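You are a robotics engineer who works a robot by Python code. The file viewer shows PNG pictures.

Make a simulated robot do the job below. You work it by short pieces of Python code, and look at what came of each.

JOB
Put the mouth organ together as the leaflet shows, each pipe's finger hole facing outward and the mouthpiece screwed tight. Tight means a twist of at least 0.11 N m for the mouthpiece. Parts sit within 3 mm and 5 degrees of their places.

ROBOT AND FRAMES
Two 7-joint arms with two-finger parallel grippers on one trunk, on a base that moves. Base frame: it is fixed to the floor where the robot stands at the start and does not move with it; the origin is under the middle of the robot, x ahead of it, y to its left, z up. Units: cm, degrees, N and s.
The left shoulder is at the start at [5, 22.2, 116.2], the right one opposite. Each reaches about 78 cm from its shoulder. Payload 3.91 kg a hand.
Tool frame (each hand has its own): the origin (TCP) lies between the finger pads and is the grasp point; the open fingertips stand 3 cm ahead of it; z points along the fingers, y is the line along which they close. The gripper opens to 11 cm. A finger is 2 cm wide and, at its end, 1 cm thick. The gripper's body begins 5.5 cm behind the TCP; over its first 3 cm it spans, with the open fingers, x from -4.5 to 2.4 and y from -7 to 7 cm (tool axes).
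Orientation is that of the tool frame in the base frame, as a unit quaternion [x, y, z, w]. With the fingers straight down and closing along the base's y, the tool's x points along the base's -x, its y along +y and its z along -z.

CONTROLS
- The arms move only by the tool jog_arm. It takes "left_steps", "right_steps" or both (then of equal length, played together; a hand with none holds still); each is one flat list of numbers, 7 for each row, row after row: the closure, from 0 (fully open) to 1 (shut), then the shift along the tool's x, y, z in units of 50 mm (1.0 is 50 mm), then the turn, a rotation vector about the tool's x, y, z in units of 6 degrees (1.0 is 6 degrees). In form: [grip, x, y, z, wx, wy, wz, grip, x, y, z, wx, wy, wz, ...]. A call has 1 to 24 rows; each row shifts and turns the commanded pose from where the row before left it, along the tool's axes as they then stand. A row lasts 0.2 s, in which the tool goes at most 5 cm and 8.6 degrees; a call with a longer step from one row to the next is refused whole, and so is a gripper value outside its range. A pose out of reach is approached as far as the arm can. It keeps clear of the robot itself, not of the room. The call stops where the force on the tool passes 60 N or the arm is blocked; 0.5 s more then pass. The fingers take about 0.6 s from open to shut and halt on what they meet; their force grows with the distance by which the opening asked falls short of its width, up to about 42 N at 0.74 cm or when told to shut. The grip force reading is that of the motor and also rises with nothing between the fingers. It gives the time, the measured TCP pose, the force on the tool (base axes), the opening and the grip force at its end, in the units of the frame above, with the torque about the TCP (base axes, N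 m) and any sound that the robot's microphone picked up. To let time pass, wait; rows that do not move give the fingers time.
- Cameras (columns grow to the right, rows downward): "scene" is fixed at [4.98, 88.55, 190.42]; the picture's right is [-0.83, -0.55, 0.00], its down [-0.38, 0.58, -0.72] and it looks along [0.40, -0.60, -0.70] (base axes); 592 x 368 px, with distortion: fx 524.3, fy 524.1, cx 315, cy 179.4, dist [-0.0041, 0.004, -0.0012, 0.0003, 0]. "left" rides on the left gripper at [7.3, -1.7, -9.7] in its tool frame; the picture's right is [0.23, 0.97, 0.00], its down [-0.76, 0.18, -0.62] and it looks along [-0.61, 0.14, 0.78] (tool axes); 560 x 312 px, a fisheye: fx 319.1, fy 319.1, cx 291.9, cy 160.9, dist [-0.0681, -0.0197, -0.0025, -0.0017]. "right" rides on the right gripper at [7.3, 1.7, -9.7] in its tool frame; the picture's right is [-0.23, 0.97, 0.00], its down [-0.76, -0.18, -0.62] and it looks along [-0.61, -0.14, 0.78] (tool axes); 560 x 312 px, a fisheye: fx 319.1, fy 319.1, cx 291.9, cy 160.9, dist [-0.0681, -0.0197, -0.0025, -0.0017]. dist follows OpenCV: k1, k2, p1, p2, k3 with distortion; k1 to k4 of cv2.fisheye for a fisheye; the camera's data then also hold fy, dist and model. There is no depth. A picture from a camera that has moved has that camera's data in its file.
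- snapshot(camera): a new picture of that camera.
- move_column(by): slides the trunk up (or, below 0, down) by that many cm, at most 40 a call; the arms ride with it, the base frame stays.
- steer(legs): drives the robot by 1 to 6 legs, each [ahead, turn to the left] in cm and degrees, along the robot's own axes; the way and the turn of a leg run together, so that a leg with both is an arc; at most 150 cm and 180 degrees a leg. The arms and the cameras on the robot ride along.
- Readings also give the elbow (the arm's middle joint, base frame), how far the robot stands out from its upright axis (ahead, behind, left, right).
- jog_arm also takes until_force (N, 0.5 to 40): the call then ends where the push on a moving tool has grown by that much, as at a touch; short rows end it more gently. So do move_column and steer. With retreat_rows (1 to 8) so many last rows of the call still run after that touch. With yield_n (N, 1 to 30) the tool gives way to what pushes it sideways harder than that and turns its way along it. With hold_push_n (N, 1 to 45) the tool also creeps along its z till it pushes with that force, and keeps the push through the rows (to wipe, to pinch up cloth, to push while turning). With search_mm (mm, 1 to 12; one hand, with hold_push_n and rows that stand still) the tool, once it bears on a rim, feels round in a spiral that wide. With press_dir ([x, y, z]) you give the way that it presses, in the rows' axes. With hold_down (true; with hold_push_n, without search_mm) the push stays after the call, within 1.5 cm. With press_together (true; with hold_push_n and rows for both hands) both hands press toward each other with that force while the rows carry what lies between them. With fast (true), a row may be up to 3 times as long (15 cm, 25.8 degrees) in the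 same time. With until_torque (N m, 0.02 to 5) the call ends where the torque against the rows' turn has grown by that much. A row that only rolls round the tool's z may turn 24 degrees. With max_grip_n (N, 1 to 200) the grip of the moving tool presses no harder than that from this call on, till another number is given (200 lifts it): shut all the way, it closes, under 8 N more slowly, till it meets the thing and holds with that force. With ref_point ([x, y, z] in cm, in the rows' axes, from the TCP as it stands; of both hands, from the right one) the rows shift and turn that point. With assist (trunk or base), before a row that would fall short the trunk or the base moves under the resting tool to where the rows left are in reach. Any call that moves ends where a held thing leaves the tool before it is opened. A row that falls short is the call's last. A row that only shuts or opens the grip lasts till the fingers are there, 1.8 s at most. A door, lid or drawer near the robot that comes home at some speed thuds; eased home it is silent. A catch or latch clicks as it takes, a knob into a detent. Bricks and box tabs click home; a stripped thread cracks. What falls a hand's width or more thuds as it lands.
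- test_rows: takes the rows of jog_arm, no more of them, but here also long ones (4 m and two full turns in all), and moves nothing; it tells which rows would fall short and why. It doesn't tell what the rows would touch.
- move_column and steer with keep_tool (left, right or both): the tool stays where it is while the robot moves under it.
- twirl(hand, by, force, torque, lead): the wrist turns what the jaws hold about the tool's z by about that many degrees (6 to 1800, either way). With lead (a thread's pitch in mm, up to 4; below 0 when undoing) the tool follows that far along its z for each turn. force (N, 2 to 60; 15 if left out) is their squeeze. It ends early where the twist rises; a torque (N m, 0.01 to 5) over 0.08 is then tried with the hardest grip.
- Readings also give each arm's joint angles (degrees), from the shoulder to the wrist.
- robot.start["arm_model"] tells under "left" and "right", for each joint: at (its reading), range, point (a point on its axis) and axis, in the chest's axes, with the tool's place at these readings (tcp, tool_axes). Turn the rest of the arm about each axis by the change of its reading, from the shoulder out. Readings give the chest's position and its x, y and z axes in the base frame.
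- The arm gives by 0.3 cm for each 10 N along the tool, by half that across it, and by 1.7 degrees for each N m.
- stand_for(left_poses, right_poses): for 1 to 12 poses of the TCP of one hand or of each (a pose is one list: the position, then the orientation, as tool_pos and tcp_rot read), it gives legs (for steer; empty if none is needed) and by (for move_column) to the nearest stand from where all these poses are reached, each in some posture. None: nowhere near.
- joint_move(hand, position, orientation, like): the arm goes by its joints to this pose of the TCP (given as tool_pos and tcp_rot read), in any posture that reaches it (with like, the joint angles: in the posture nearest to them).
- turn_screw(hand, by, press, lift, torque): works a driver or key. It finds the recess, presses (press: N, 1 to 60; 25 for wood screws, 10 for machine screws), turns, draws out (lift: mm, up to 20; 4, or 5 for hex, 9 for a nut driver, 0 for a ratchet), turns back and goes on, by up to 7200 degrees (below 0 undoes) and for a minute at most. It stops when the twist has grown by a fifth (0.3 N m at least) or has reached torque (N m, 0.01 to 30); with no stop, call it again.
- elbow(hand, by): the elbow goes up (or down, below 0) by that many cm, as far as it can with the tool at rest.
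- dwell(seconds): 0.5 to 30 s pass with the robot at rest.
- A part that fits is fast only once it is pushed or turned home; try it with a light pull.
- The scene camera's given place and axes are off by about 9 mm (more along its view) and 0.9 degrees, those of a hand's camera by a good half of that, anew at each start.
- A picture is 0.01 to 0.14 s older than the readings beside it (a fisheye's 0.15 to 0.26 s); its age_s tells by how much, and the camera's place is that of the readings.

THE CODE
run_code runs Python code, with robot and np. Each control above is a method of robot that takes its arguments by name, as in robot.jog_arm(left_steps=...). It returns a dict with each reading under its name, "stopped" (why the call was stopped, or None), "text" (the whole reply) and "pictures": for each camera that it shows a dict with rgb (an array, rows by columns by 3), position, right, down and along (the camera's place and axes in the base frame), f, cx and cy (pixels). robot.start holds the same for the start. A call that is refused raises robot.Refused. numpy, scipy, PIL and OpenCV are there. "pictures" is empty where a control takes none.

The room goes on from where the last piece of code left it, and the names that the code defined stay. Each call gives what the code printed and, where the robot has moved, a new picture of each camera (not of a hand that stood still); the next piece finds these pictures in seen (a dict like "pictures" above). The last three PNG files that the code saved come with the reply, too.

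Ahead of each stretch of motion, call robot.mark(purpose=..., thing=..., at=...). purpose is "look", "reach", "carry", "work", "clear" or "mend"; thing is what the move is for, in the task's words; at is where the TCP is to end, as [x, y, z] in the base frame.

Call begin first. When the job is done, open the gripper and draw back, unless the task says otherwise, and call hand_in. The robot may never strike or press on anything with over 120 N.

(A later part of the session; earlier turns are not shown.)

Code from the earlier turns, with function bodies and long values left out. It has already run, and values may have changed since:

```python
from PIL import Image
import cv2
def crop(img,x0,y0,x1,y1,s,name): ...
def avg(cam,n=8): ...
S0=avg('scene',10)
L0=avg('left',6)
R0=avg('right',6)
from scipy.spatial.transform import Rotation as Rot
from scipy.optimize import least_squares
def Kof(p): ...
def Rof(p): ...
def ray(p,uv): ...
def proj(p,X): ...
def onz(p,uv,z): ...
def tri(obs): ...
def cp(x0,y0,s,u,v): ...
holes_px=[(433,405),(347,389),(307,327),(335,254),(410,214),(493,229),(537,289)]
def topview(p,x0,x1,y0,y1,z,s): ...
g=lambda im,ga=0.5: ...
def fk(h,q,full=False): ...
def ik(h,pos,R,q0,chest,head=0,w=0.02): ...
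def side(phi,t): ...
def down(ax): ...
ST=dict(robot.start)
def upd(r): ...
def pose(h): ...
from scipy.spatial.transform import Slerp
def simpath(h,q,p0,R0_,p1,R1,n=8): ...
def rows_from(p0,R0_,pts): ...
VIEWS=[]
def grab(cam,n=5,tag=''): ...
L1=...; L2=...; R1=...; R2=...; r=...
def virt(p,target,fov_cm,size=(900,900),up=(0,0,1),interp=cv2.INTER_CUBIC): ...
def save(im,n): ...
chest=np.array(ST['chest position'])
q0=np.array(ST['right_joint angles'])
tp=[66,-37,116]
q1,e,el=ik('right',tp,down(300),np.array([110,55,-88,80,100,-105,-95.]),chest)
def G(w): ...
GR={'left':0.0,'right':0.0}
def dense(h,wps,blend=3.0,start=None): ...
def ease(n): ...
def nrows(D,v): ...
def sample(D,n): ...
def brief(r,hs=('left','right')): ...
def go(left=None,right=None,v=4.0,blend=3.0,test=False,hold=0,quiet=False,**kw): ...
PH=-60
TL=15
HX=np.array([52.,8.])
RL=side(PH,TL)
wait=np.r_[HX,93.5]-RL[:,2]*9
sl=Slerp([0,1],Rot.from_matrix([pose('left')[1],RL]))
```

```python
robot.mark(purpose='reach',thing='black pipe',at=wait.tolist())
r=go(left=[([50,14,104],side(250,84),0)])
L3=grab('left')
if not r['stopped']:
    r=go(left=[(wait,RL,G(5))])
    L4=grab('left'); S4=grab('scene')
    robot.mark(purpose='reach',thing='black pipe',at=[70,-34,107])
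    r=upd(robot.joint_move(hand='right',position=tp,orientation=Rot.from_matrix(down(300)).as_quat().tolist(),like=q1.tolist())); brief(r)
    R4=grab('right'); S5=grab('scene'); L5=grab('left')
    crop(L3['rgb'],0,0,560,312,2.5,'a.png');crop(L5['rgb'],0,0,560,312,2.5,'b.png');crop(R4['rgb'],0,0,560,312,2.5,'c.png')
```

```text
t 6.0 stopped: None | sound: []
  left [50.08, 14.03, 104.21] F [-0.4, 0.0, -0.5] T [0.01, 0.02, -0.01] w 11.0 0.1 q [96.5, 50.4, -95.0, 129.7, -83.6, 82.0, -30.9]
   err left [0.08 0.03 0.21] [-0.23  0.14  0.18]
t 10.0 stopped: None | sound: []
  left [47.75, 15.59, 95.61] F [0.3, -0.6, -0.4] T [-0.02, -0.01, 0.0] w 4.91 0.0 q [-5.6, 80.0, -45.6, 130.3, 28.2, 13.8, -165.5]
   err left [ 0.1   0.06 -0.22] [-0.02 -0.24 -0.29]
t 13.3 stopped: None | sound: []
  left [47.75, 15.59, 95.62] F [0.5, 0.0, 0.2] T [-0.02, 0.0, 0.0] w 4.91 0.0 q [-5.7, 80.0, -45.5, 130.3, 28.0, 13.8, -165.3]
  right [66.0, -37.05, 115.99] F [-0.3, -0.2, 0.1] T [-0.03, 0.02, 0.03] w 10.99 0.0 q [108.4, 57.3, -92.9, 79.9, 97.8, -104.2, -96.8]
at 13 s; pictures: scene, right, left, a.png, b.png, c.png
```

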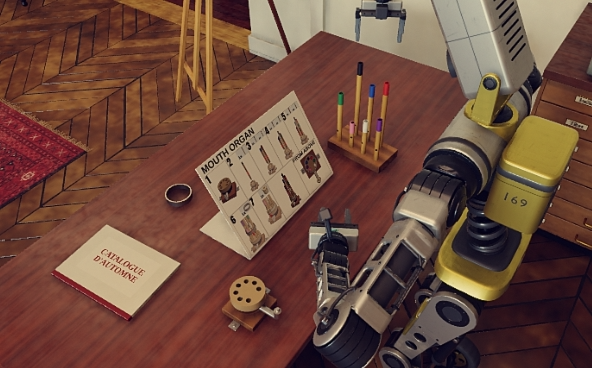

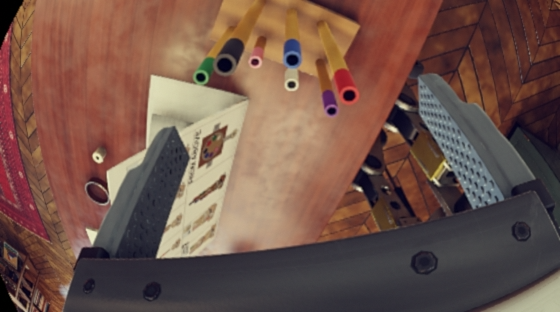

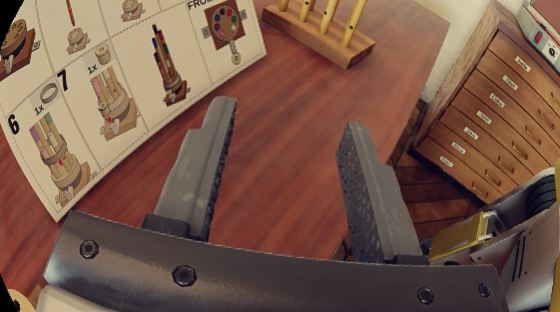

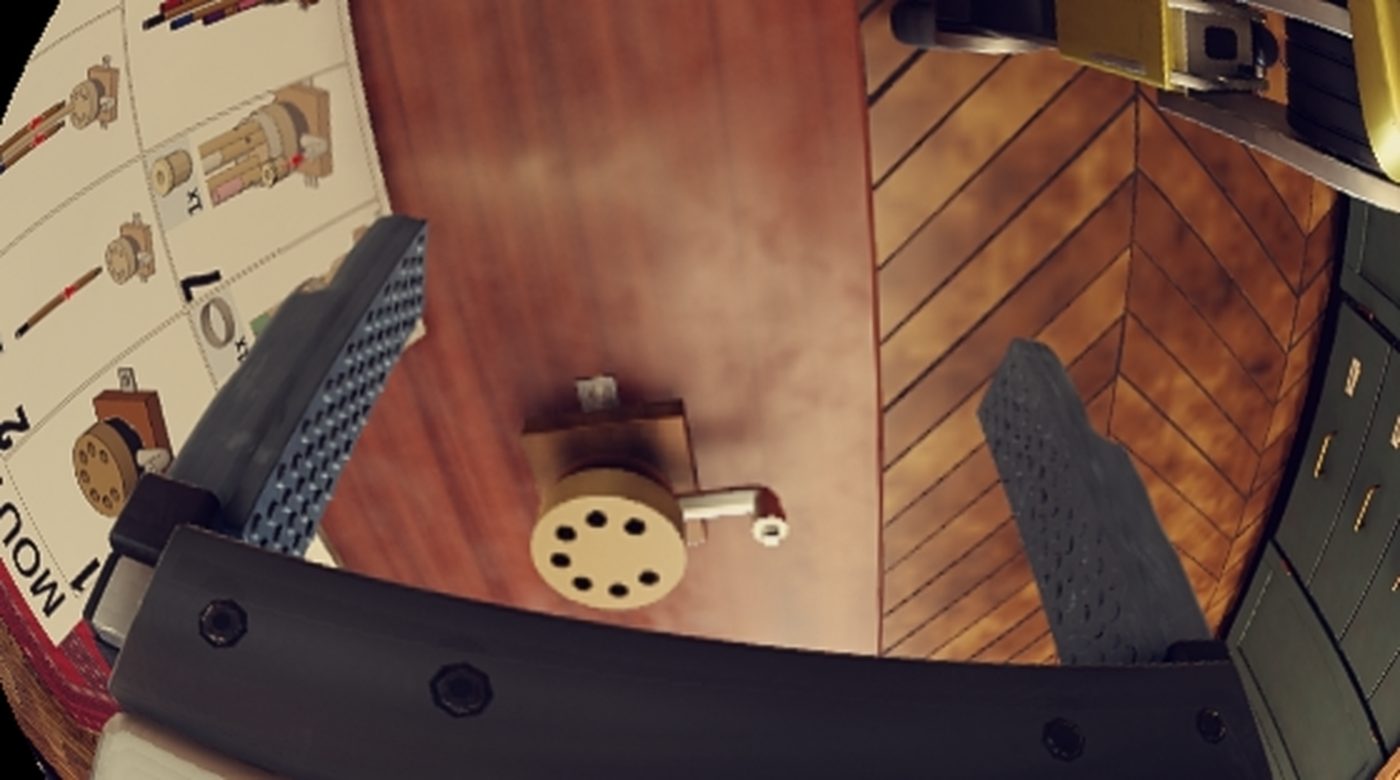

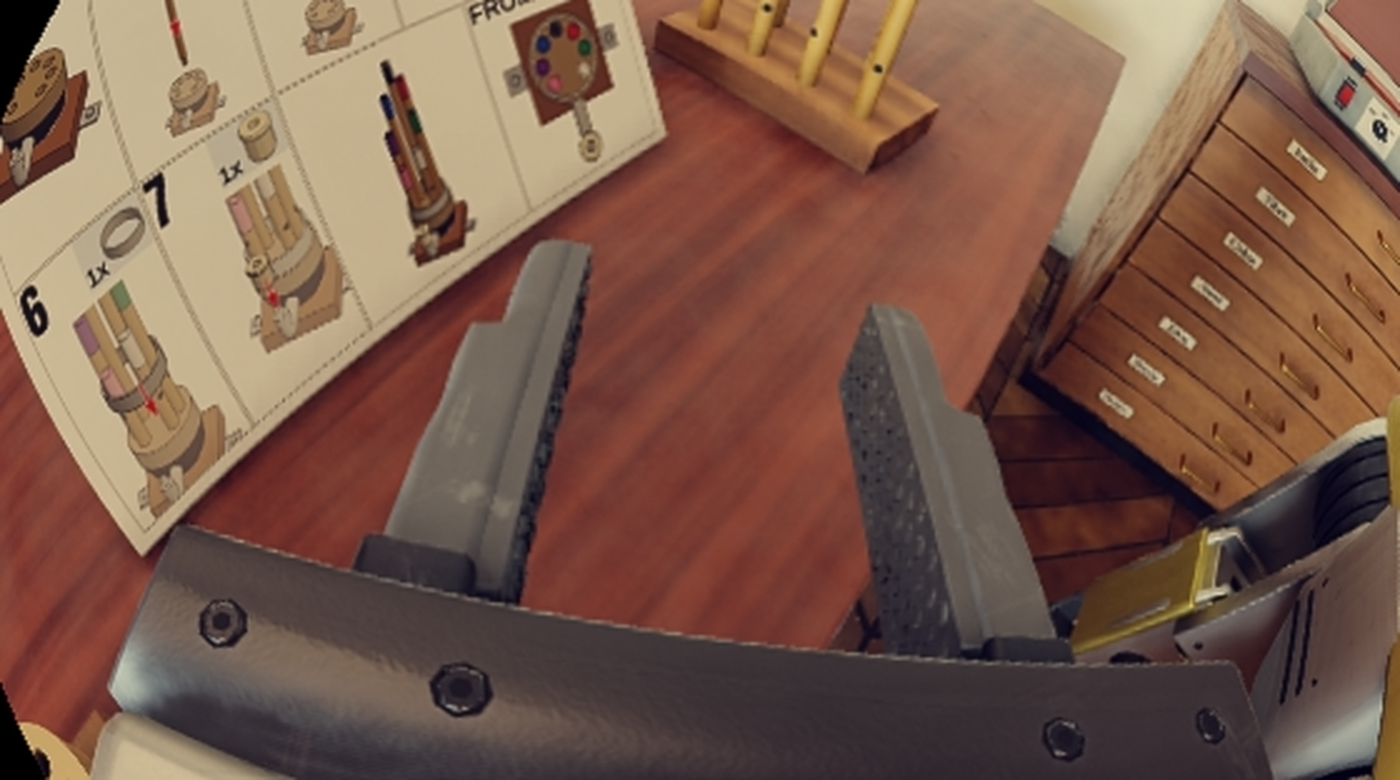

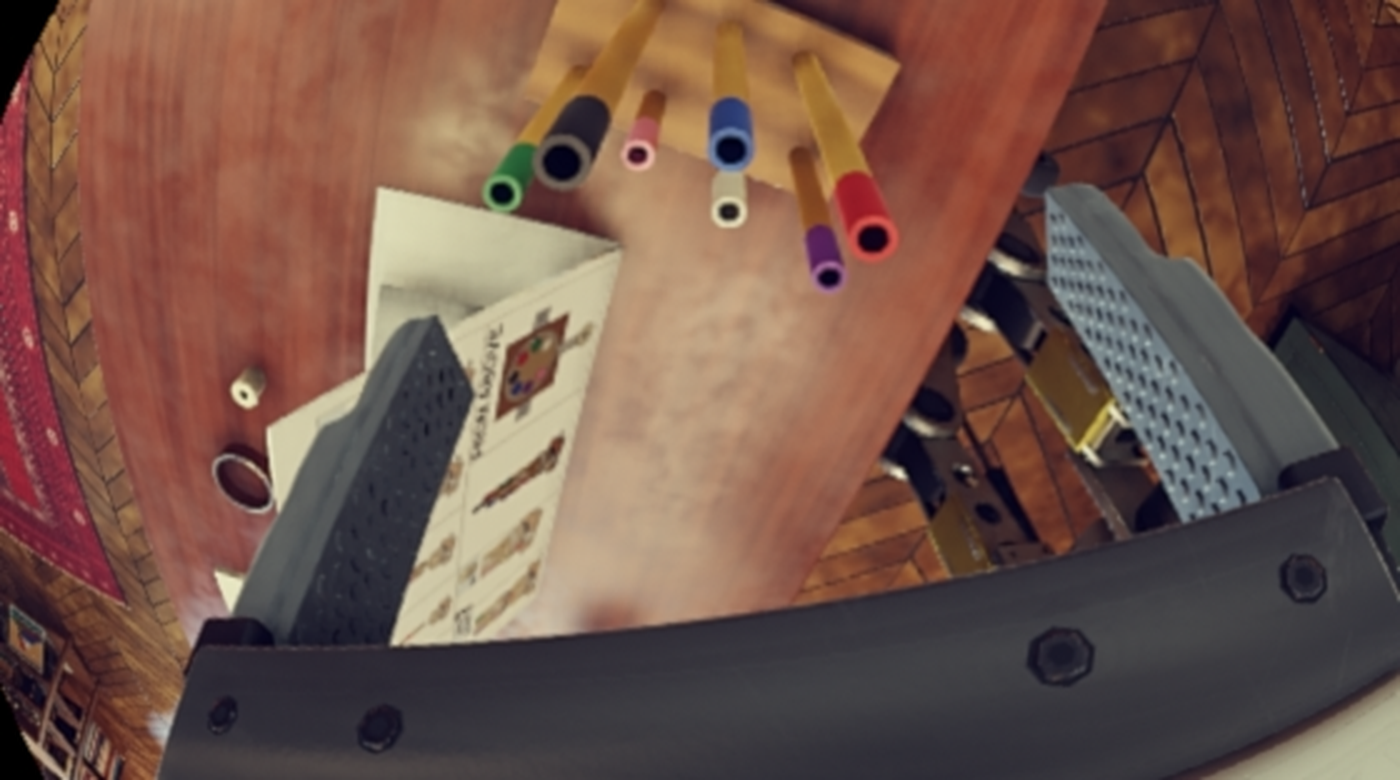

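```python
from PIL import ImageDraw
def tiles(items,name,r=14,s=14,cols=4,gam=0.75):
    T=[]
    for it in items:
        p,(u,v)=it[0],it[1]; x0,y0=int(round(u))-r,int(round(v))-r
        im=Image.fromarray(g(p['rgb'],gam).astype(np.uint8)).crop((x0,y0,x0+2*r+1,y0+2*r+1)).resize(((2*r+1)*s,)*2,Image.BICUBIC)
        d=ImageDraw.Draw(im)
        for k in range(2*r+1):
            if (x0+k)%5==0: d.line([((k+.5)*s,0),((k+.5)*s,6)],fill='cyan'); d.text(((k+.5)*s-8,7),str(x0+k),fill='cyan')
            if (y0+k)%5==0: d.line([(0,(k+.5)*s),(6,(k+.5)*s)],fill='cyan'); d.text((8,(k+.5)*s-5),str(y0+k),fill='cyan')
        for (a,b) in ([(u,v)] if len(it)<4 else it[3]):
            x,y=(a-x0+.5)*s,(b-y0+.5)*s; d.ellipse([x-2,y-2,x+2,y+2],fill='lime')
        if len(it)>2: d.text((40,(2*r+1)*s-14),str(it[2]),fill='white')
        T.append(np.array(im))
    while len(T)%cols: T.append(np.zeros_like(T[0]))
    save(np.vstack([np.hstack(T[i:i+cols]) for i in range(0,len(T),cols)]),name)
def mount0(h):
    vs=[p for p in VIEWS if p['cam']==h]; ts=[];Rs=[]
    for p in vs:
        T,A=p[h[0]+'pose']; ts.append(A.T@(p['position']-T)); Rs.append(A.T@Rof(p))
    return np.mean(ts,0),Rot.from_matrix(Rs).mean().as_matrix()
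print(mount0('left'),mount0('right'))
its=[]
for p,h in ((L3,'l'),(L5,'l'),(R2,'r')):
    T,A=p[h+'pose']; w=p[h+'w']/2
    for sg in (-1,1):
        pts=proj(p,np.array([T+A@np.array([x,sg*w,3]) for x in (-1,0,1)]))
        its.append((p,pts[1],'',pts))
tiles(its,'a.png',r=30,s=9,cols=2)
```

```text
(array([ 7.35, -1.7 , -9.82]), array([[ 0.23, -0.76, -0.61],
       [ 0.97,  0.18,  0.14],
       [-0.  , -0.62,  0.78]])) (array([ 7.25,  1.67, -9.77]), array([[-0.23, -0.76, -0.61],
       [ 0.97, -0.18, -0.14],
       [-0.  , -0.62,  0.78]]))
at 13 s; pictures: a.png
```

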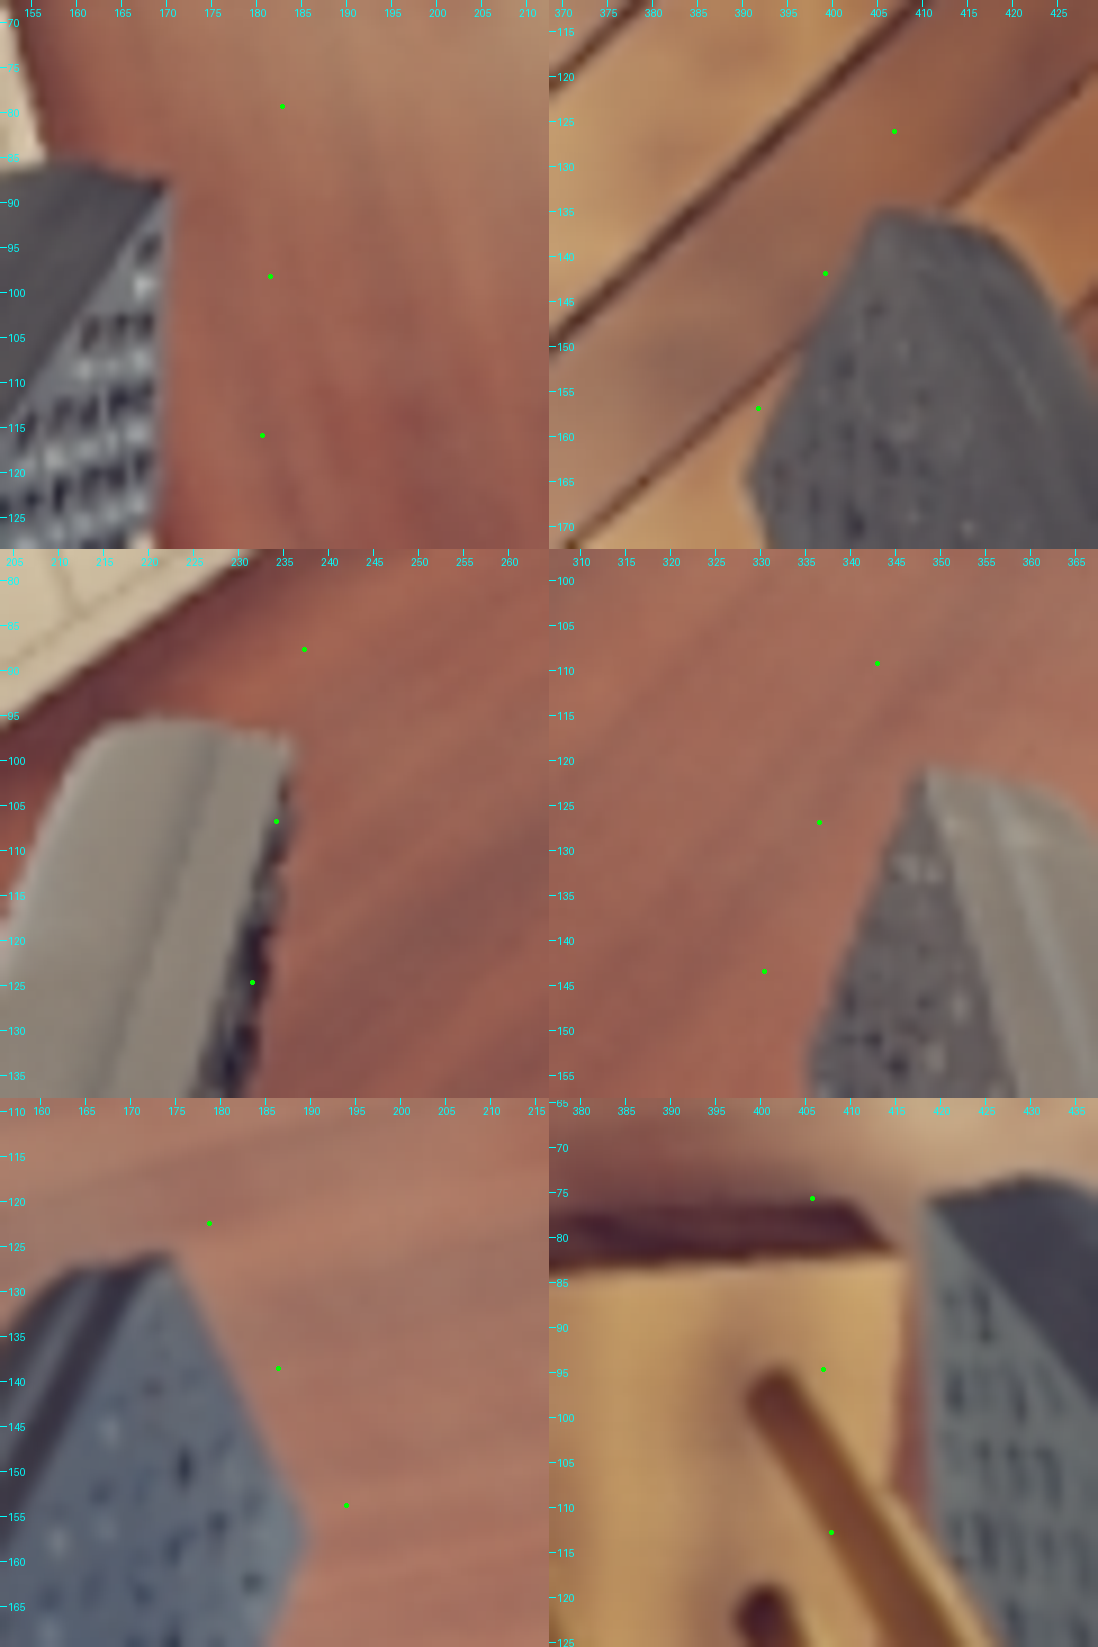

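```python
from scipy import ndimage as ndi
def dark(p,uv,r=4,ch=None):
    im=p['rgb'].max(2) if ch is None else p['rgb'][...,ch]
    s=6; u,v=uv
    for it in range(2):
        xs=np.arange(-r*s,r*s+1)/s
        X,Y=np.meshgrid(u+xs,v+xs)
        a=ndi.map_coordinates(im,[Y,X],order=3,mode='nearest')
        rr=np.hypot(X-u,Y-v)
        m0=np.where(rr<min(r*.6,2.5),a,1e9); i=np.unravel_index(m0.argmin(),a.shape)
        lo=a[i]; hi=np.percentile(a[rr<r],80); th=lo+(hi-lo)*.45
        lab,_=ndi.label(a<th); m=lab==lab[i]
        u,v=X[m].mean(),Y[m].mean()
    return np.array([u,v])
OBS=[]  # (view, name, uv, sigma)
c25=lambda u,v: np.array(cp(0,0,2.5,u,v))
HN=['pink','purple','blue','black','red','green','white']; HA=dict(zip(HN,[135,90,45,0,-45,-90,-135]))
def add(p,n,uv,sg=0.35): OBS.append((p,n,np.array(uv,float),sg))
for n,h in zip(HN,holes_px): add(S0,'h_'+n,dark(S0,cp(205,260,10,*h),4))
for p,hs in ((L1,[(1254,327),(1247,354),(1226,376),(1200,380),(1186,363),(1192,334),(1215,312)]),(L2,[(1214,277),(1209,303),(1189,324),(1164,326),(1149,309),(1154,282),(1175,260)]),(L3,[(649,578),(618,590),(582,583),(560,560),(565,533),(596,519),(634,526)])):
    for n,h in zip(HN,hs): add(p,'h_'+n,dark(p,c25(*h),6))
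for n,uv in dict(green=(207,346),black=(362,103),blue=(457,283),red=(574,262),pink=(298,577),white=(403,565),purple=(517,556)).items(): add(S0,'t_'+n,cp(315,50,8,*uv),0.5)
for n,uv in dict(green=(502,192),black=(562,160),blue=(731,148),red=(873,237),pink=(638,154),white=(729,211),purple=(828,275)).items(): add(R4,'t_'+n,dark(R4,c25(*uv),dict(green=7,black=10,blue=8,red=9,pink=6,white=6,purple=6)[n]))
for n,uv in dict(red=(1027,548),pink=(1036,445),white=(1059,415),purple=(1087,379)).items(): add(R2,'t_'+n,dark(R2,c25(*uv),5 if n=='red' else 4))
def vuv(V,p,uv): return proj(p,V['position']+50*ray(V,uv))
V1=virt(L1,[66,-30,86],26,(800,900)); V2=virt(L2,[66,-30,86],26,(800,900))
for n,uv in dict(t_green=(184,85),t_pink=(317,386),t_white=(437,370),t_purple=(588,348),rk1=(582,838),rk2=(760,648),rk3=(130,552)).items(): add(L1,n,vuv(V1,L1,uv),.5)
for n,uv in dict(t_green=(184,89),t_pink=(320,385),t_white=(441,383),t_purple=(588,377),rk1=(583,832),rk2=(761,635),rk3=(130,531)).items(): add(L2,n,vuv(V2,L2,uv),.5)
for p,d in ((L0,dict(t_purple=(100,492),rk1=(229,306),rk2=(125,277))),(L5,dict(rk1=(876,148),rk2=(939,106),rk3=(660,20),lfR=(665,135),lfL=(143,556))),(R2,dict(rk1=(1041,206),rk2=(889,215),lfB=(1102,476))),(R4,dict(rk2=(900,65),lfR=(621,245),lfB=(378,186))),(L1,dict(lfR=(339,229),lfL=(980,358))),(L2,dict(lfR=(373,190),lfL=(959,307)))):
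    for n,uv in d.items(): add(p,n,c25(*uv),.7)
add(S0,'lfR',cp(185,80,6,888,558),.7);add(S0,'lfL',cp(185,80,6,388,1080),.7)
add(L0,'lfR',cp(120,160,5,115,80),.7);add(L0,'lfL',cp(120,160,5,1168,272),.7)
for n,uv in dict(rk1=(686,243),rk2=(246,297),lfR=(873,432)).items(): add(R0,n,cp(340,150,8,*uv),.7)
tiles([(p,uv,f"{p['id']} {n}") for p,n,uv,s in OBS],'a.png',r=8,s=9,cols=10)
crop(S5['rgb'],300,0,420,250,6,'b.png')
crop(R1['rgb'],0,0,560,312,2.5,'c.png')
```

```text
at 13 s; pictures: a.png, b.png, c.png
```

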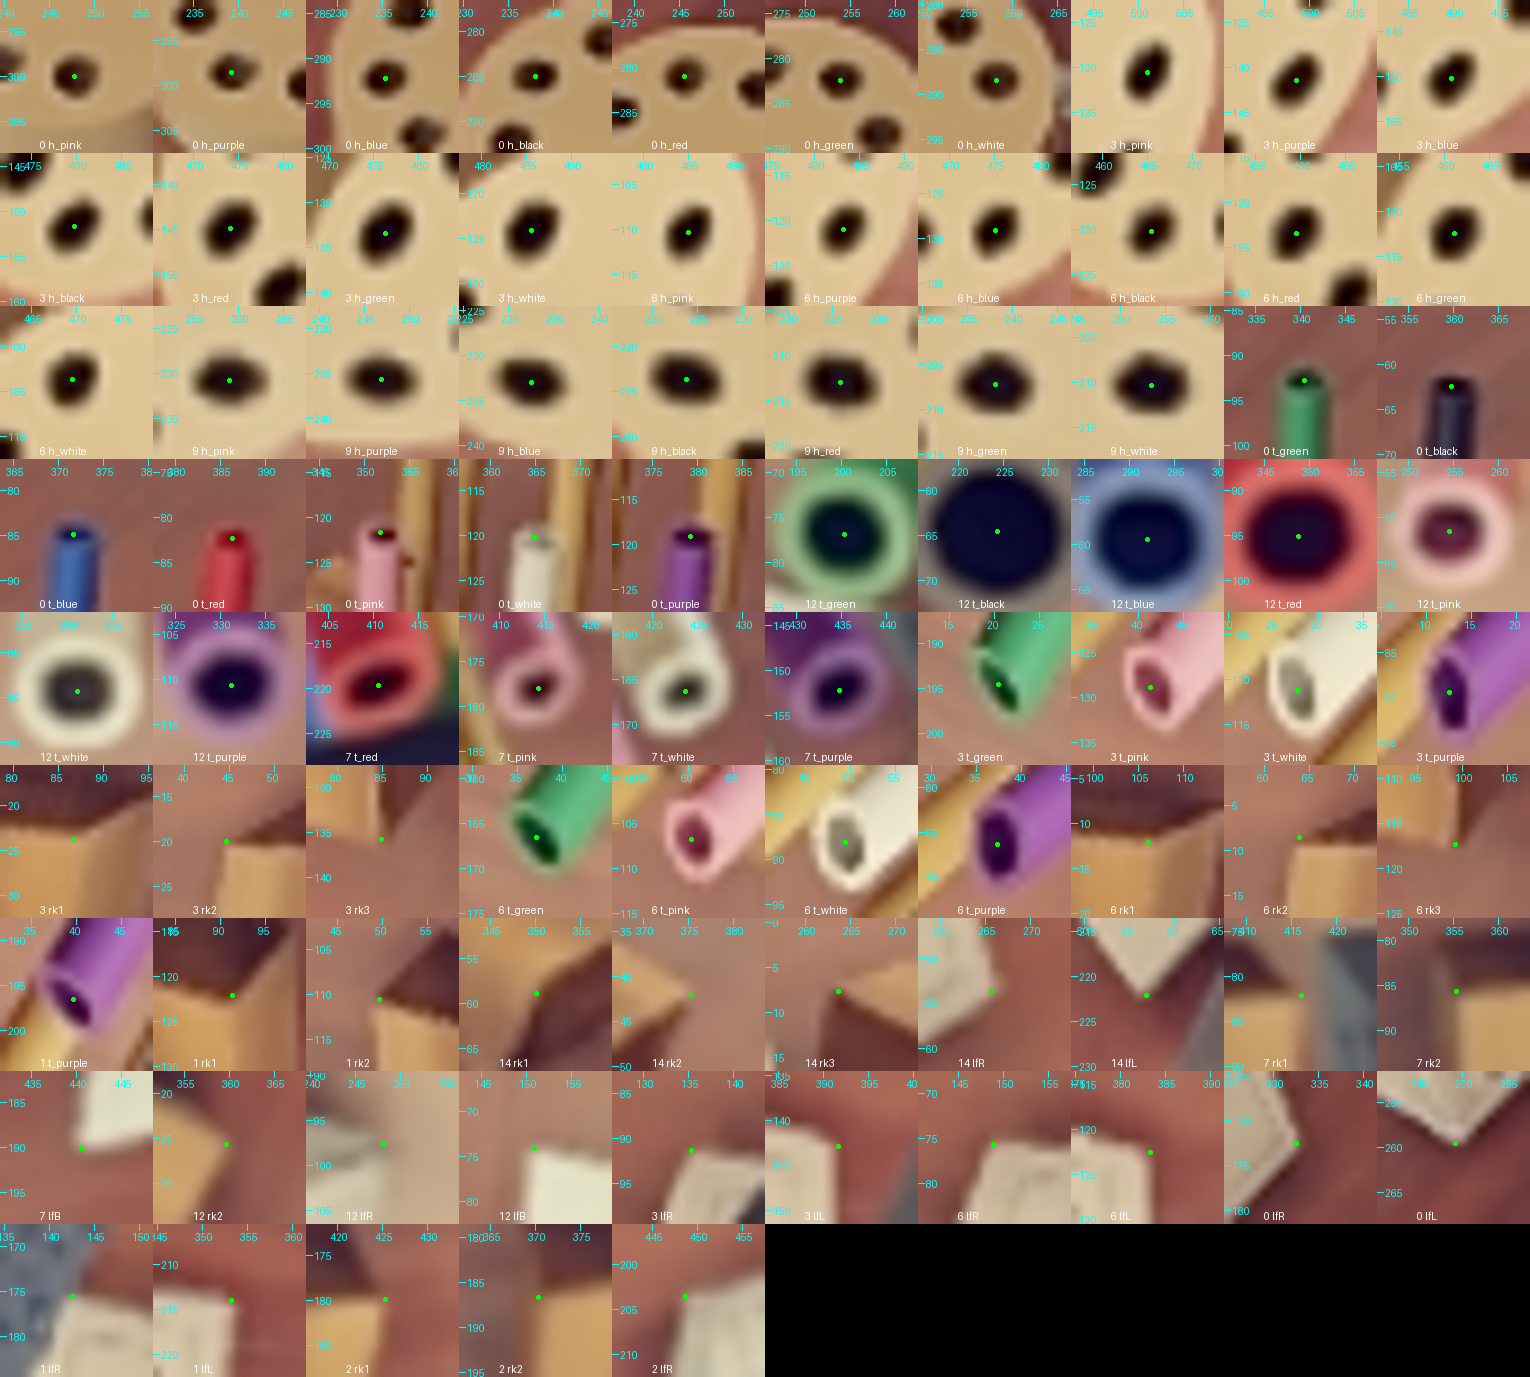

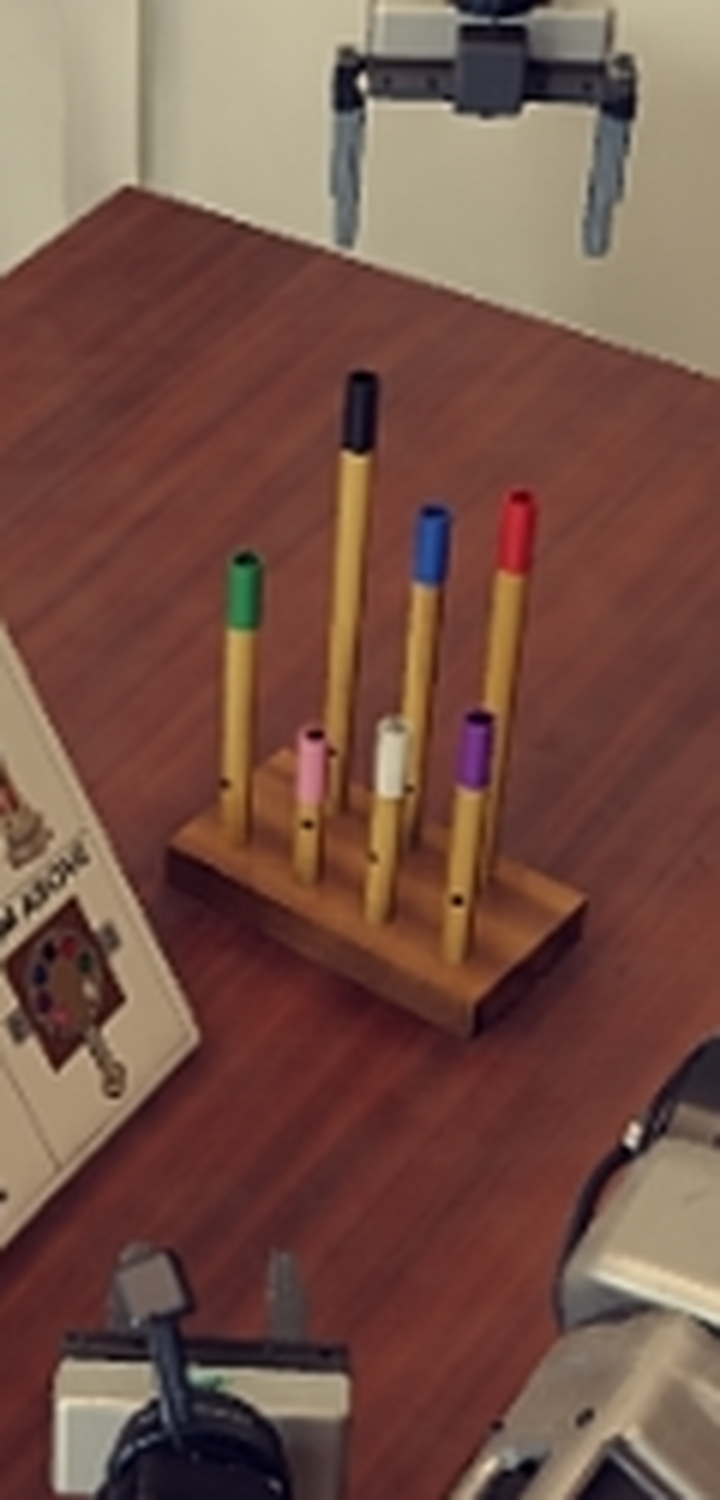

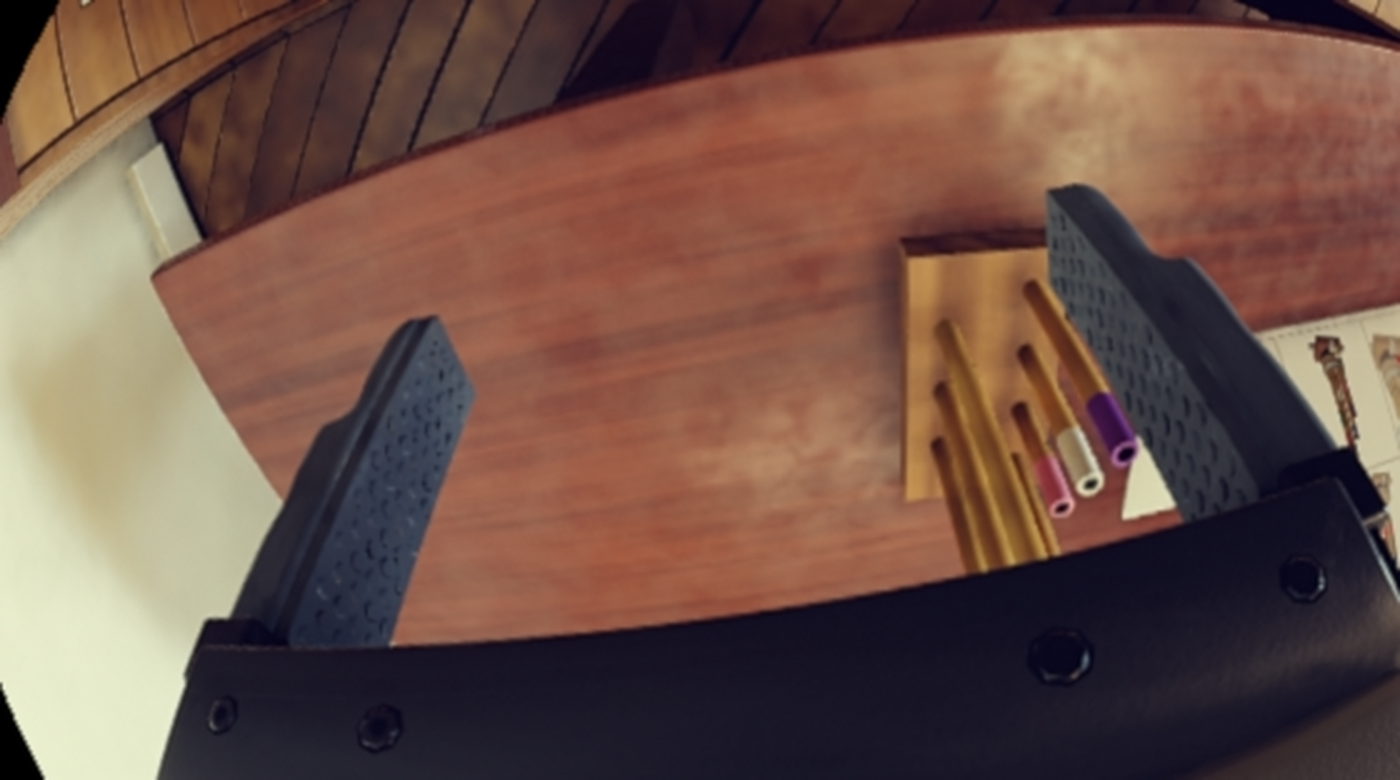

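```python
for n,uv in dict(pink=(1062,507),white=(1090,484),purple=(1125,453)).items(): add(R1,'t_'+n,dark(R1,c25(*uv),4))
add(R1,'rk2',c25(907,257),.7); add(R1,'lfB',c25(1123,520),.7)
for n,uv in dict(rk1=(477,1005),rk2=(588,899),rk3=(167,843)).items(): add(S0,n,cp(300,0,6,*uv),.6)
for p,uv in ((R1,(151,278)),(R2,(183,242)),(L5,(1125,60))): add(p,'tabc',c25(*uv),1)
add(S0,'tabc',c25(1237,220),1)
def nomR(sg):
    a=np.array([-7.3,1.7*sg,9.7-0.05]); a=np.array([-.607,.141*sg,.782]); a/=np.linalg.norm(a)
    r=np.array([.2268*sg,.9739,0]); r-=a*(r@a); r/=np.linalg.norm(r); return np.c_[r,np.cross(a,r),a]
NOM={'left':(np.array([7.3,-1.7,-9.74]),nomR(1)),'right':(np.array([7.3,1.7,-9.74]),nomR(-1)),'scene':(S0['position'].copy(),Rof(S0))}
rv=lambda d: Rot.from_rotvec(np.radians(d)).as_matrix()
def toolpose(p):
    h=p['cam']
    if h=='scene': return np.zeros(3),np.eye(3)
    if 'tp' not in p:
        T,A=p[h[0]+'pose']; A2=Rof(p)@NOM[h][1].T; Am=Rot.from_matrix([A,A2]).mean().as_matrix()
        p['tp']=((T+p['position']-Am@NOM[h][0])/2,Am)
    return p['tp']
DM={h:np.zeros(6) for h in NOM}
def mk(p,T,A,dm):
    t,R=NOM[p['cam']]; q={k:p[k] for k in ('f','fy','cx','cy','dist','model','rgb','cam','id')}
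    M=A@rv(dm[3:])@R; q.update(position=T+A@(t+dm[:3]),right=M[:,0],down=M[:,1],along=M[:,2],T=T,A=A); return q
def cal(p):
    T,A=toolpose(p); d=p.get('dv',np.zeros(6)); return mk(p,T+d[:3],rv(d[3:])@A,DM[p['cam']])
def intool(p): return mk(p,np.zeros(3),np.eye(3),DM[p['cam']])
FO=[(L3,1,-1,(170.5,87.3),.5),(L3,1,1,(404.7,134.7),.5),(L3,-1,1,(390.2,164.7),.8),(L5,1,-1,(236.2,97.3),.5),(L5,1,1,(347.8,120.8),.5),(L5,-1,1,(335,153.5),1.2),(R2,1,-1,(174.3,125.5),.5),(R2,-1,-1,(190,157.5),1.),(R2,1,1,(418.2,75.7),.5)]
TO=[(S5,'r',(0,-6,0),cp(300,0,6,344,245),1.2),(S5,'r',(0,6,0),cp(300,0,6,595,253),1.2),(S5,'l',(.9,2.9,0),cp(300,0,6,283,1250),1.2),(S5,'l',(.9,-2.9,0),cp(300,0,6,137,1240),1.2)]
PTS={}; CH=np.array([59.3,36.9,82,2.8,0.]); FN=np.array([2.6,1.,0.]); EXTRA=[]
def hole(n,c=None):
    c=CH if c is None else c; a=np.radians(HA[n]+c[4]); return c[:3]+c[3]*np.array([np.cos(a),np.sin(a),0])
def ba(show=True):
    global CH,FN
    names=sorted({n for _,n,_,_ in OBS if not n.startswith('h_')})
    names=[n for n in names if sum(o[1]==n for o in OBS)>1]
    for n in names:
        if n not in PTS: PTS[n]=tri([(cal(p),uv) for p,m,uv,s in OBS if m==n])[0]
    vs=sorted({p['id'] for p,_,_,_ in OBS}); hv=[i for i in vs if VIEWS[i]['cam']!='scene']
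    by={i:[o for o in OBS if o[0]['id']==i and (o[1] in names or o[1].startswith('h_'))] for i in vs}
    x0=np.r_[DM['left'],DM['right'],DM['scene'],CH,FN,np.ravel([PTS[n] for n in names]),np.ravel([VIEWS[i].get('dv',np.zeros(6)) for i in hv])]
    def unp(x):
        dm=dict(left=x[:6],right=x[6:12],scene=x[12:18]); k=26+3*len(names)
        return dm,x[18:23],x[23:26],dict(zip(names,x[26:k].reshape(-1,3))),dict(zip(hv,x[k:].reshape(-1,6)))
    def f(x,dbg=False):
        dm,c,fn,pt,dv=unp(x); r=[]
        for n in HN: pt['h_'+n]=hole(n,c)
        for i in vs:
            p=VIEWS[i]; T,A=toolpose(p); d=dv.get(i,np.zeros(6))
            q=mk(p,T+d[:3],rv(d[3:])@A,dm[p['cam']])
            e=(proj(q,np.array([pt[o[1]] for o in by[i]]))-np.array([o[2] for o in by[i]]))
            if dbg: print(i,p['cam'],'rms %.2f'%np.sqrt((e**2).mean()),d,[(o[1],ee.round(1)) for o,ee in zip(by[i],e) if np.abs(ee).max()>2*o[3]])
            r+=[(e/np.array([o[3] for o in by[i]])[:,None]).ravel(),d/[.06,.06,.06,.1,.1,.1]]
        for p,sx,sy,uv,sg in FO:
            e=proj(mk(p,np.zeros(3),np.eye(3),dm[p['cam']]),[sx*fn[1],sy*(p[p['cam'][0]+'w']/2+fn[2]),fn[0]])-uv; r.append(e/sg)
            if dbg: print('f',e,end=' ')
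        for p,h,X,uv,sg in TO:
            T,A=p[h+'pose']; T0,A0=toolpose(p); d=dv.get(p['id'],np.zeros(6))
            e=proj(mk(p,T0+d[:3],rv(d[3:])@A0,dm[p['cam']]),T+A@(np.array(X)+[0,0,fn[0]]))-uv; r.append(e/sg)
            if dbg: print('T',e,end=' ')
        r+=[dm['left']/[.3,.3,.3,.35,.35,.35],dm['right']/[.3,.3,.3,.35,.35,.35],dm['scene']/[.7,.7,.7,.6,.6,.6],(fn-[2.8,1,0])/[.4,.1,.1]]
        for fx in EXTRA: r.append(np.atleast_1d(fx(dm,c,fn,pt,dv)))
        return np.concatenate(r)
    s=least_squares(f,x0,loss='soft_l1',f_scale=2,max_nfev=25)
    dm,CH,FN,pt,dv=unp(s.x); DM.update(dm); PTS.update(pt)
    for i in hv: VIEWS[i]['dv']=dv[i]
    sd=np.sqrt(np.diag(np.linalg.inv(s.jac.T@s.jac)))
    if show: f(s.x,True)
    print('\nDM',DM,'\nsd',sd[:18],'\nCH',CH,sd[18:23],'FN',FN,sd[23:26])
import time;t0=time.time();ba();print(time.time()-t0)
for n,v in PTS.items(): print(n,v)
```

```text
0 scene rms 0.18 [0. 0. 0. 0. 0. 0.] []
1 left rms 0.78 [-0.   -0.02  0.01 -0.01 -0.01 -0.04] [('lfR', array([-2.1, -0.4]))]
2 right rms 0.49 [-0.    0.   -0.    0.01  0.01  0.01] []
3 left rms 0.26 [-0.08  0.03 -0.02  0.04  0.06  0.11] []
4 right rms 0.17 [-0.02 -0.03 -0.03 -0.05  0.06 -0.05] []
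6 left rms 0.16 [ 0.05  0.02 -0.    0.04 -0.07  0.03] []
7 right rms 0.17 [ 0.02  0.01  0.01  0.02 -0.04  0.02] []
9 left rms 0.12 [ 0.06 -0.02 -0.   -0.02 -0.06 -0.11] []
12 right rms 0.19 [ 0.01  0.01  0.01 -0.02  0.03  0.02] []
14 left rms 0.49 [-0.02  0.01  0.03 -0.05  0.01 -0.02] []
f [ 0.4  -0.14] f [-0.   -0.26] f [-0.71 -0.11] f [-0.39  0.55] f [ 0.24 -0.04] f [0.14 0.27] f [ 0.05 -0.01] f [0.09 0.05] f [-0.    0.02] T [ 0.45 -1.  ] T [-0.19 -1.16] T [-1.11  0.79] T [-0.38  1.17] 
DM {'left': array([ 0.28, -0.05,  0.27, -0.43,  0.41, -0.38]), 'right': array([-0.4 , -0.31,  0.59, -0.16,  0.35,  0.03]), 'scene': array([-0.42,  0.11, -0.29, -0.13, -0.01,  0.07])} 
sd [0.06 0.03 0.13 0.09 0.12 0.1  0.05 0.04 0.13 0.11 0.13 0.11 0.46 0.46 0.52 0.17 0.2  0.11] 
CH [58.9  36.84 81.88  2.79 -0.05] [0.1  0.15 0.16 0.02 0.29] FN [2.91 0.97 0.13] [0.13 0.02 0.03]
3.3225531578063965
lfB [ 87.12 -17.47  74.42]
lfL [68.28 25.01 74.51]
lfR [ 68.   -17.12  74.4 ]
rk1 [ 55.85 -25.26  77.04]
rk2 [ 54.73 -36.15  76.97]
rk3 [ 76.53 -27.21  77.09]
t_black [ 70.44 -35.19 105.02]
t_blue [ 65.45 -34.69  99.04]
t_green [ 73.55 -29.49  96.05]
t_pink [ 68.59 -29.03  87.09]
t_purple [ 58.61 -27.97  93.11]
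t_red [ 60.49 -34.2  102.11]
t_white [ 63.62 -28.48  90.07]
tabc [ 41.57 -93.75  73.76]
at 13 s; pictures: none, as the robot has not moved
```

```python
def strip(q,P0,ax,h0,h1,half=1.6,s=50):
    ax=np.array(ax,float); ax/=np.linalg.norm(ax)
    c=q['position']-P0; n=c-ax*(c@ax); D=np.linalg.norm(n); n/=D; e=np.cross(ax,n)  # e: to the right as seen, = azimuth +90
    us=np.arange(-half*s,half*s+1)/s; hs=np.arange(h1*s,h0*s,-1)/s
    U,Hh=np.meshgrid(us,hs); X=P0+U[...,None]*e+Hh[...,None]*ax
    uv=proj(q,X.reshape(-1,3)).astype(np.float32)
    im=cv2.remap(q['rgb'].astype(np.float32),uv[:,0].reshape(U.shape),uv[:,1].reshape(U.shape),cv2.INTER_CUBIC)
    return dict(im=im,us=us,hs=hs,n=n,e=e,D=D,ch=c@ax,P0=P0,ax=ax)
def annot(st,marks=(),lines=(),txt=''):
    im=Image.fromarray(np.clip(st['im'],0,255).astype(np.uint8)); d=ImageDraw.Draw(im)
    fu=lambda u: np.interp(u,st['us'],np.arange(len(st['us']))); fh=lambda h: np.interp(-h,-st['hs'],np.arange(len(st['hs'])))
    for h in range(int(np.ceil(st['hs'][-1])),int(st['hs'][0])+1): d.line([(0,fh(h)),(6,fh(h))],fill='cyan'); d.text((8,fh(h)-5),str(h),fill='cyan')
    for u in lines:
        for y in range(0,im.size[1],14): d.line([(fu(u),y),(fu(u),y+3)],fill='cyan')
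    for u,h in marks: d.ellipse([fu(u)-2,fh(h)-2,fu(u)+2,fh(h)+2],fill='lime')
    d.text((25,2),txt,fill='white')
    return np.array(im)
rowsI=[]
for p in (L1,L2,L5,S5):
    q=cal(p); T=[]
    for n in ['black','blue','red','purple','green','pink','white']:
        P0=np.r_[PTS['t_'+n][:2],0]; st=strip(q,P0,[0,0,1],77,84)
        T.append(annot(st,lines=(-.65,.65),txt='%s %.0f'%(n,np.degrees(np.arctan2(st['n'][1],st['n'][0])))))
    rowsI.append(np.hstack(T))
save(np.vstack(rowsI),'a.png')
q=cal(R4)
save(np.hstack([topview(q,PTS['t_'+n][0]-1,PTS['t_'+n][0]+1,PTS['t_'+n][1]-1,PTS['t_'+n][1]+1,PTS['t_'+n][2],200)[:400,:400] for n in ('black','red','blue')]),'b.png')
print('mouthpiece',onz(q,c25(244,394),77),'ring',tri([(q,c25(243,482)),(cal(S0),cp(155,172,16,377,338))]))
```

```text
mouthpiece [99.37  4.14 77.  ] ring (array([102.  ,  17.89,  75.73]), [array([ 0.4, -0.1]), array([-0.3, -0.3])])
at 13 s; pictures: a.png, b.png
```

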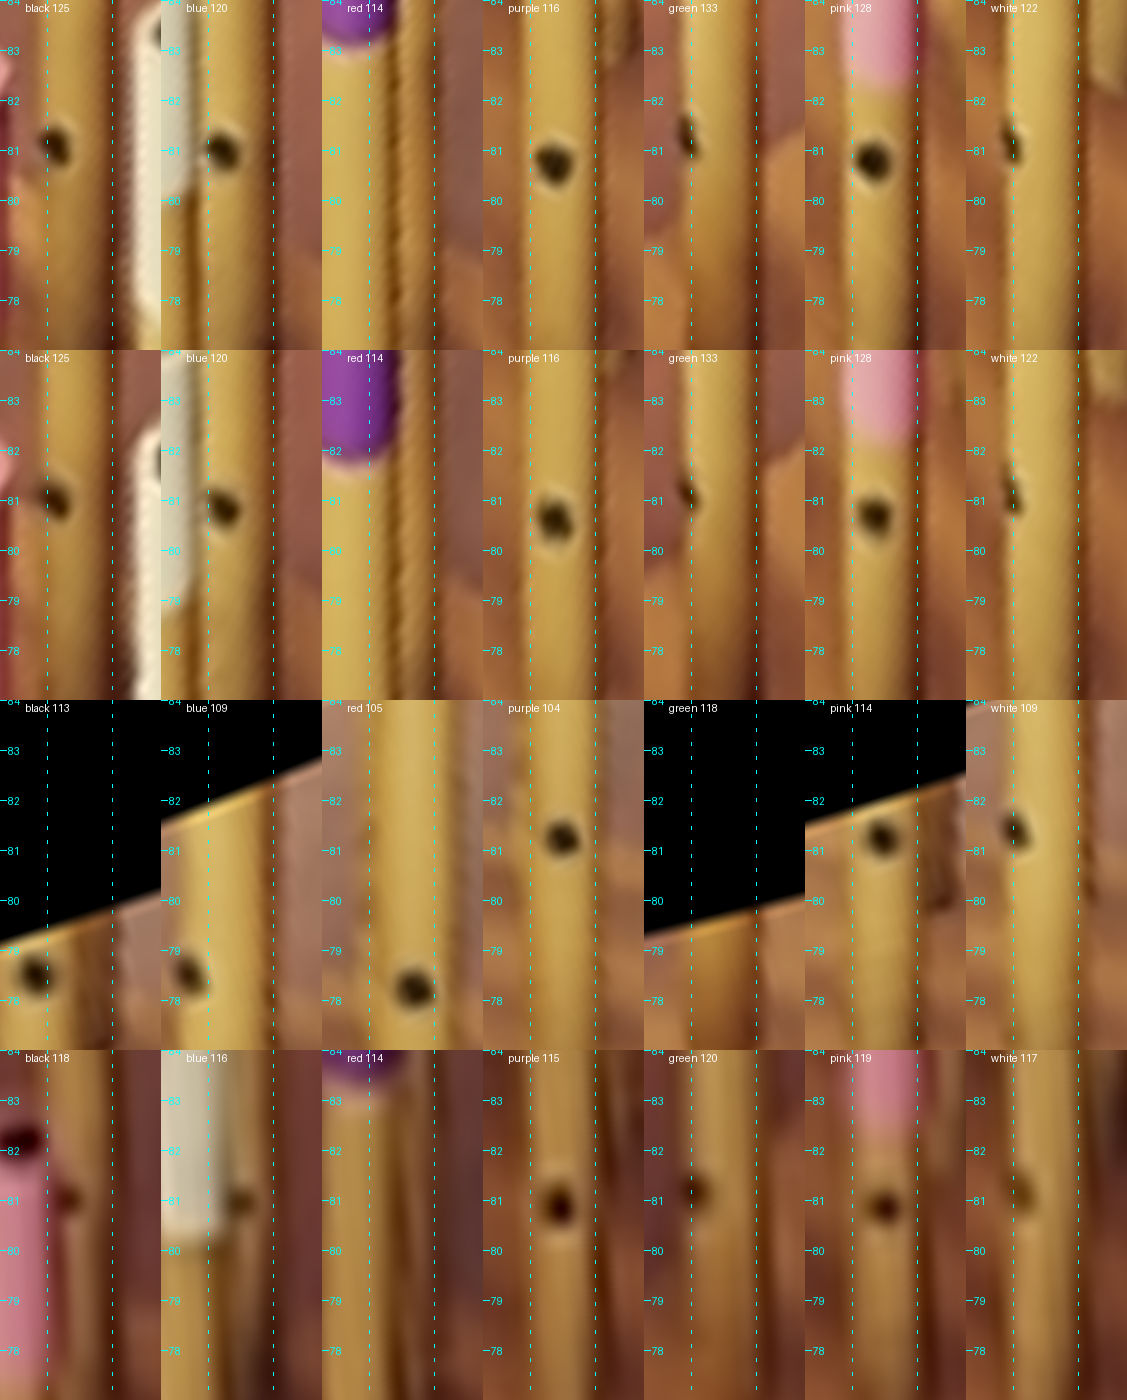

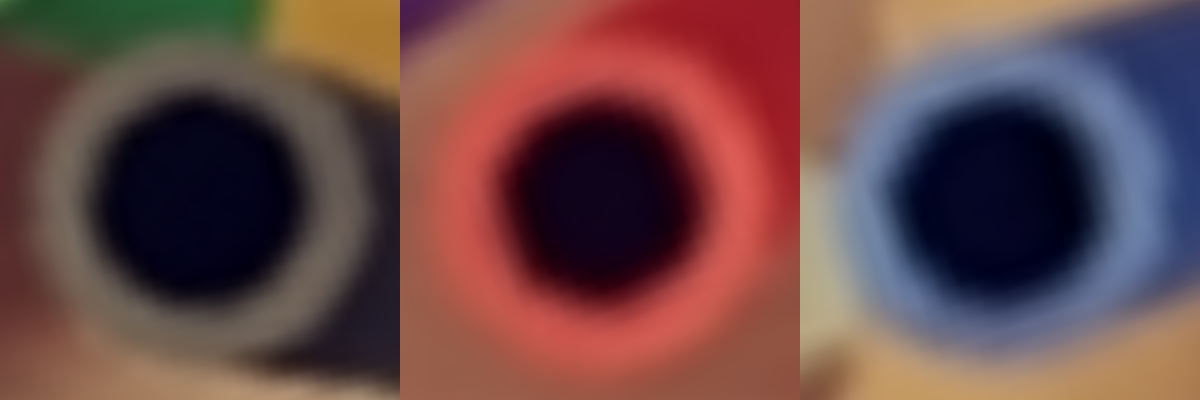

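```python
HOLE_RACK=dict(black=88,blue=92,purple=103,green=64,pink=110.5,white=63)
LEN=dict(black=30,red=27,blue=24,green=21,purple=18,white=15,pink=12)
n='black'; top=PTS['t_'+n]; gp=top+[0,0,-0.3]
robot.mark(purpose='reach',thing='black pipe',at=gp.tolist())
r=go(right=[(gp+[0,0,5.5],down(298),G(3.6)),(gp,None,None)],v=2.5,blend=2)
R6=grab('right')
q=cal(R6); print(proj(q,top))
tiles([(R6,proj(q,top),'',proj(q,np.array([top,top-[0,0,4]])))],'a.png',r=90,s=5,cols=1)
st=strip(cal(L0),np.r_[PTS['t_red'][:2],0],[0,0,1],77,84); st2=strip(cal(L0),np.r_[PTS['t_purple'][:2],0],[0,0,1],77,84)
save(np.hstack([annot(s_,lines=(-.8,0,.8),txt='%.0f'%np.degrees(np.arctan2(s_['n'][1],s_['n'][0]))) for s_ in (st,st2)]),'b.png')
```

```text
t 15.3 stopped: None | sound: []
  right [70.37, -35.1, 104.59] F [-0.3, -0.5, 0.3] T [0.0, 0.02, 0.01] w 3.48 0.0 q [96.5, 51.0, -97.6, 73.7, 94.5, -88.6, -95.5]
   err right [-0.07  0.09 -0.13] [-0.22 -0.14 -0.26]
[296.72 162.89]
at 15 s; pictures: scene, right, a.png, b.png
```

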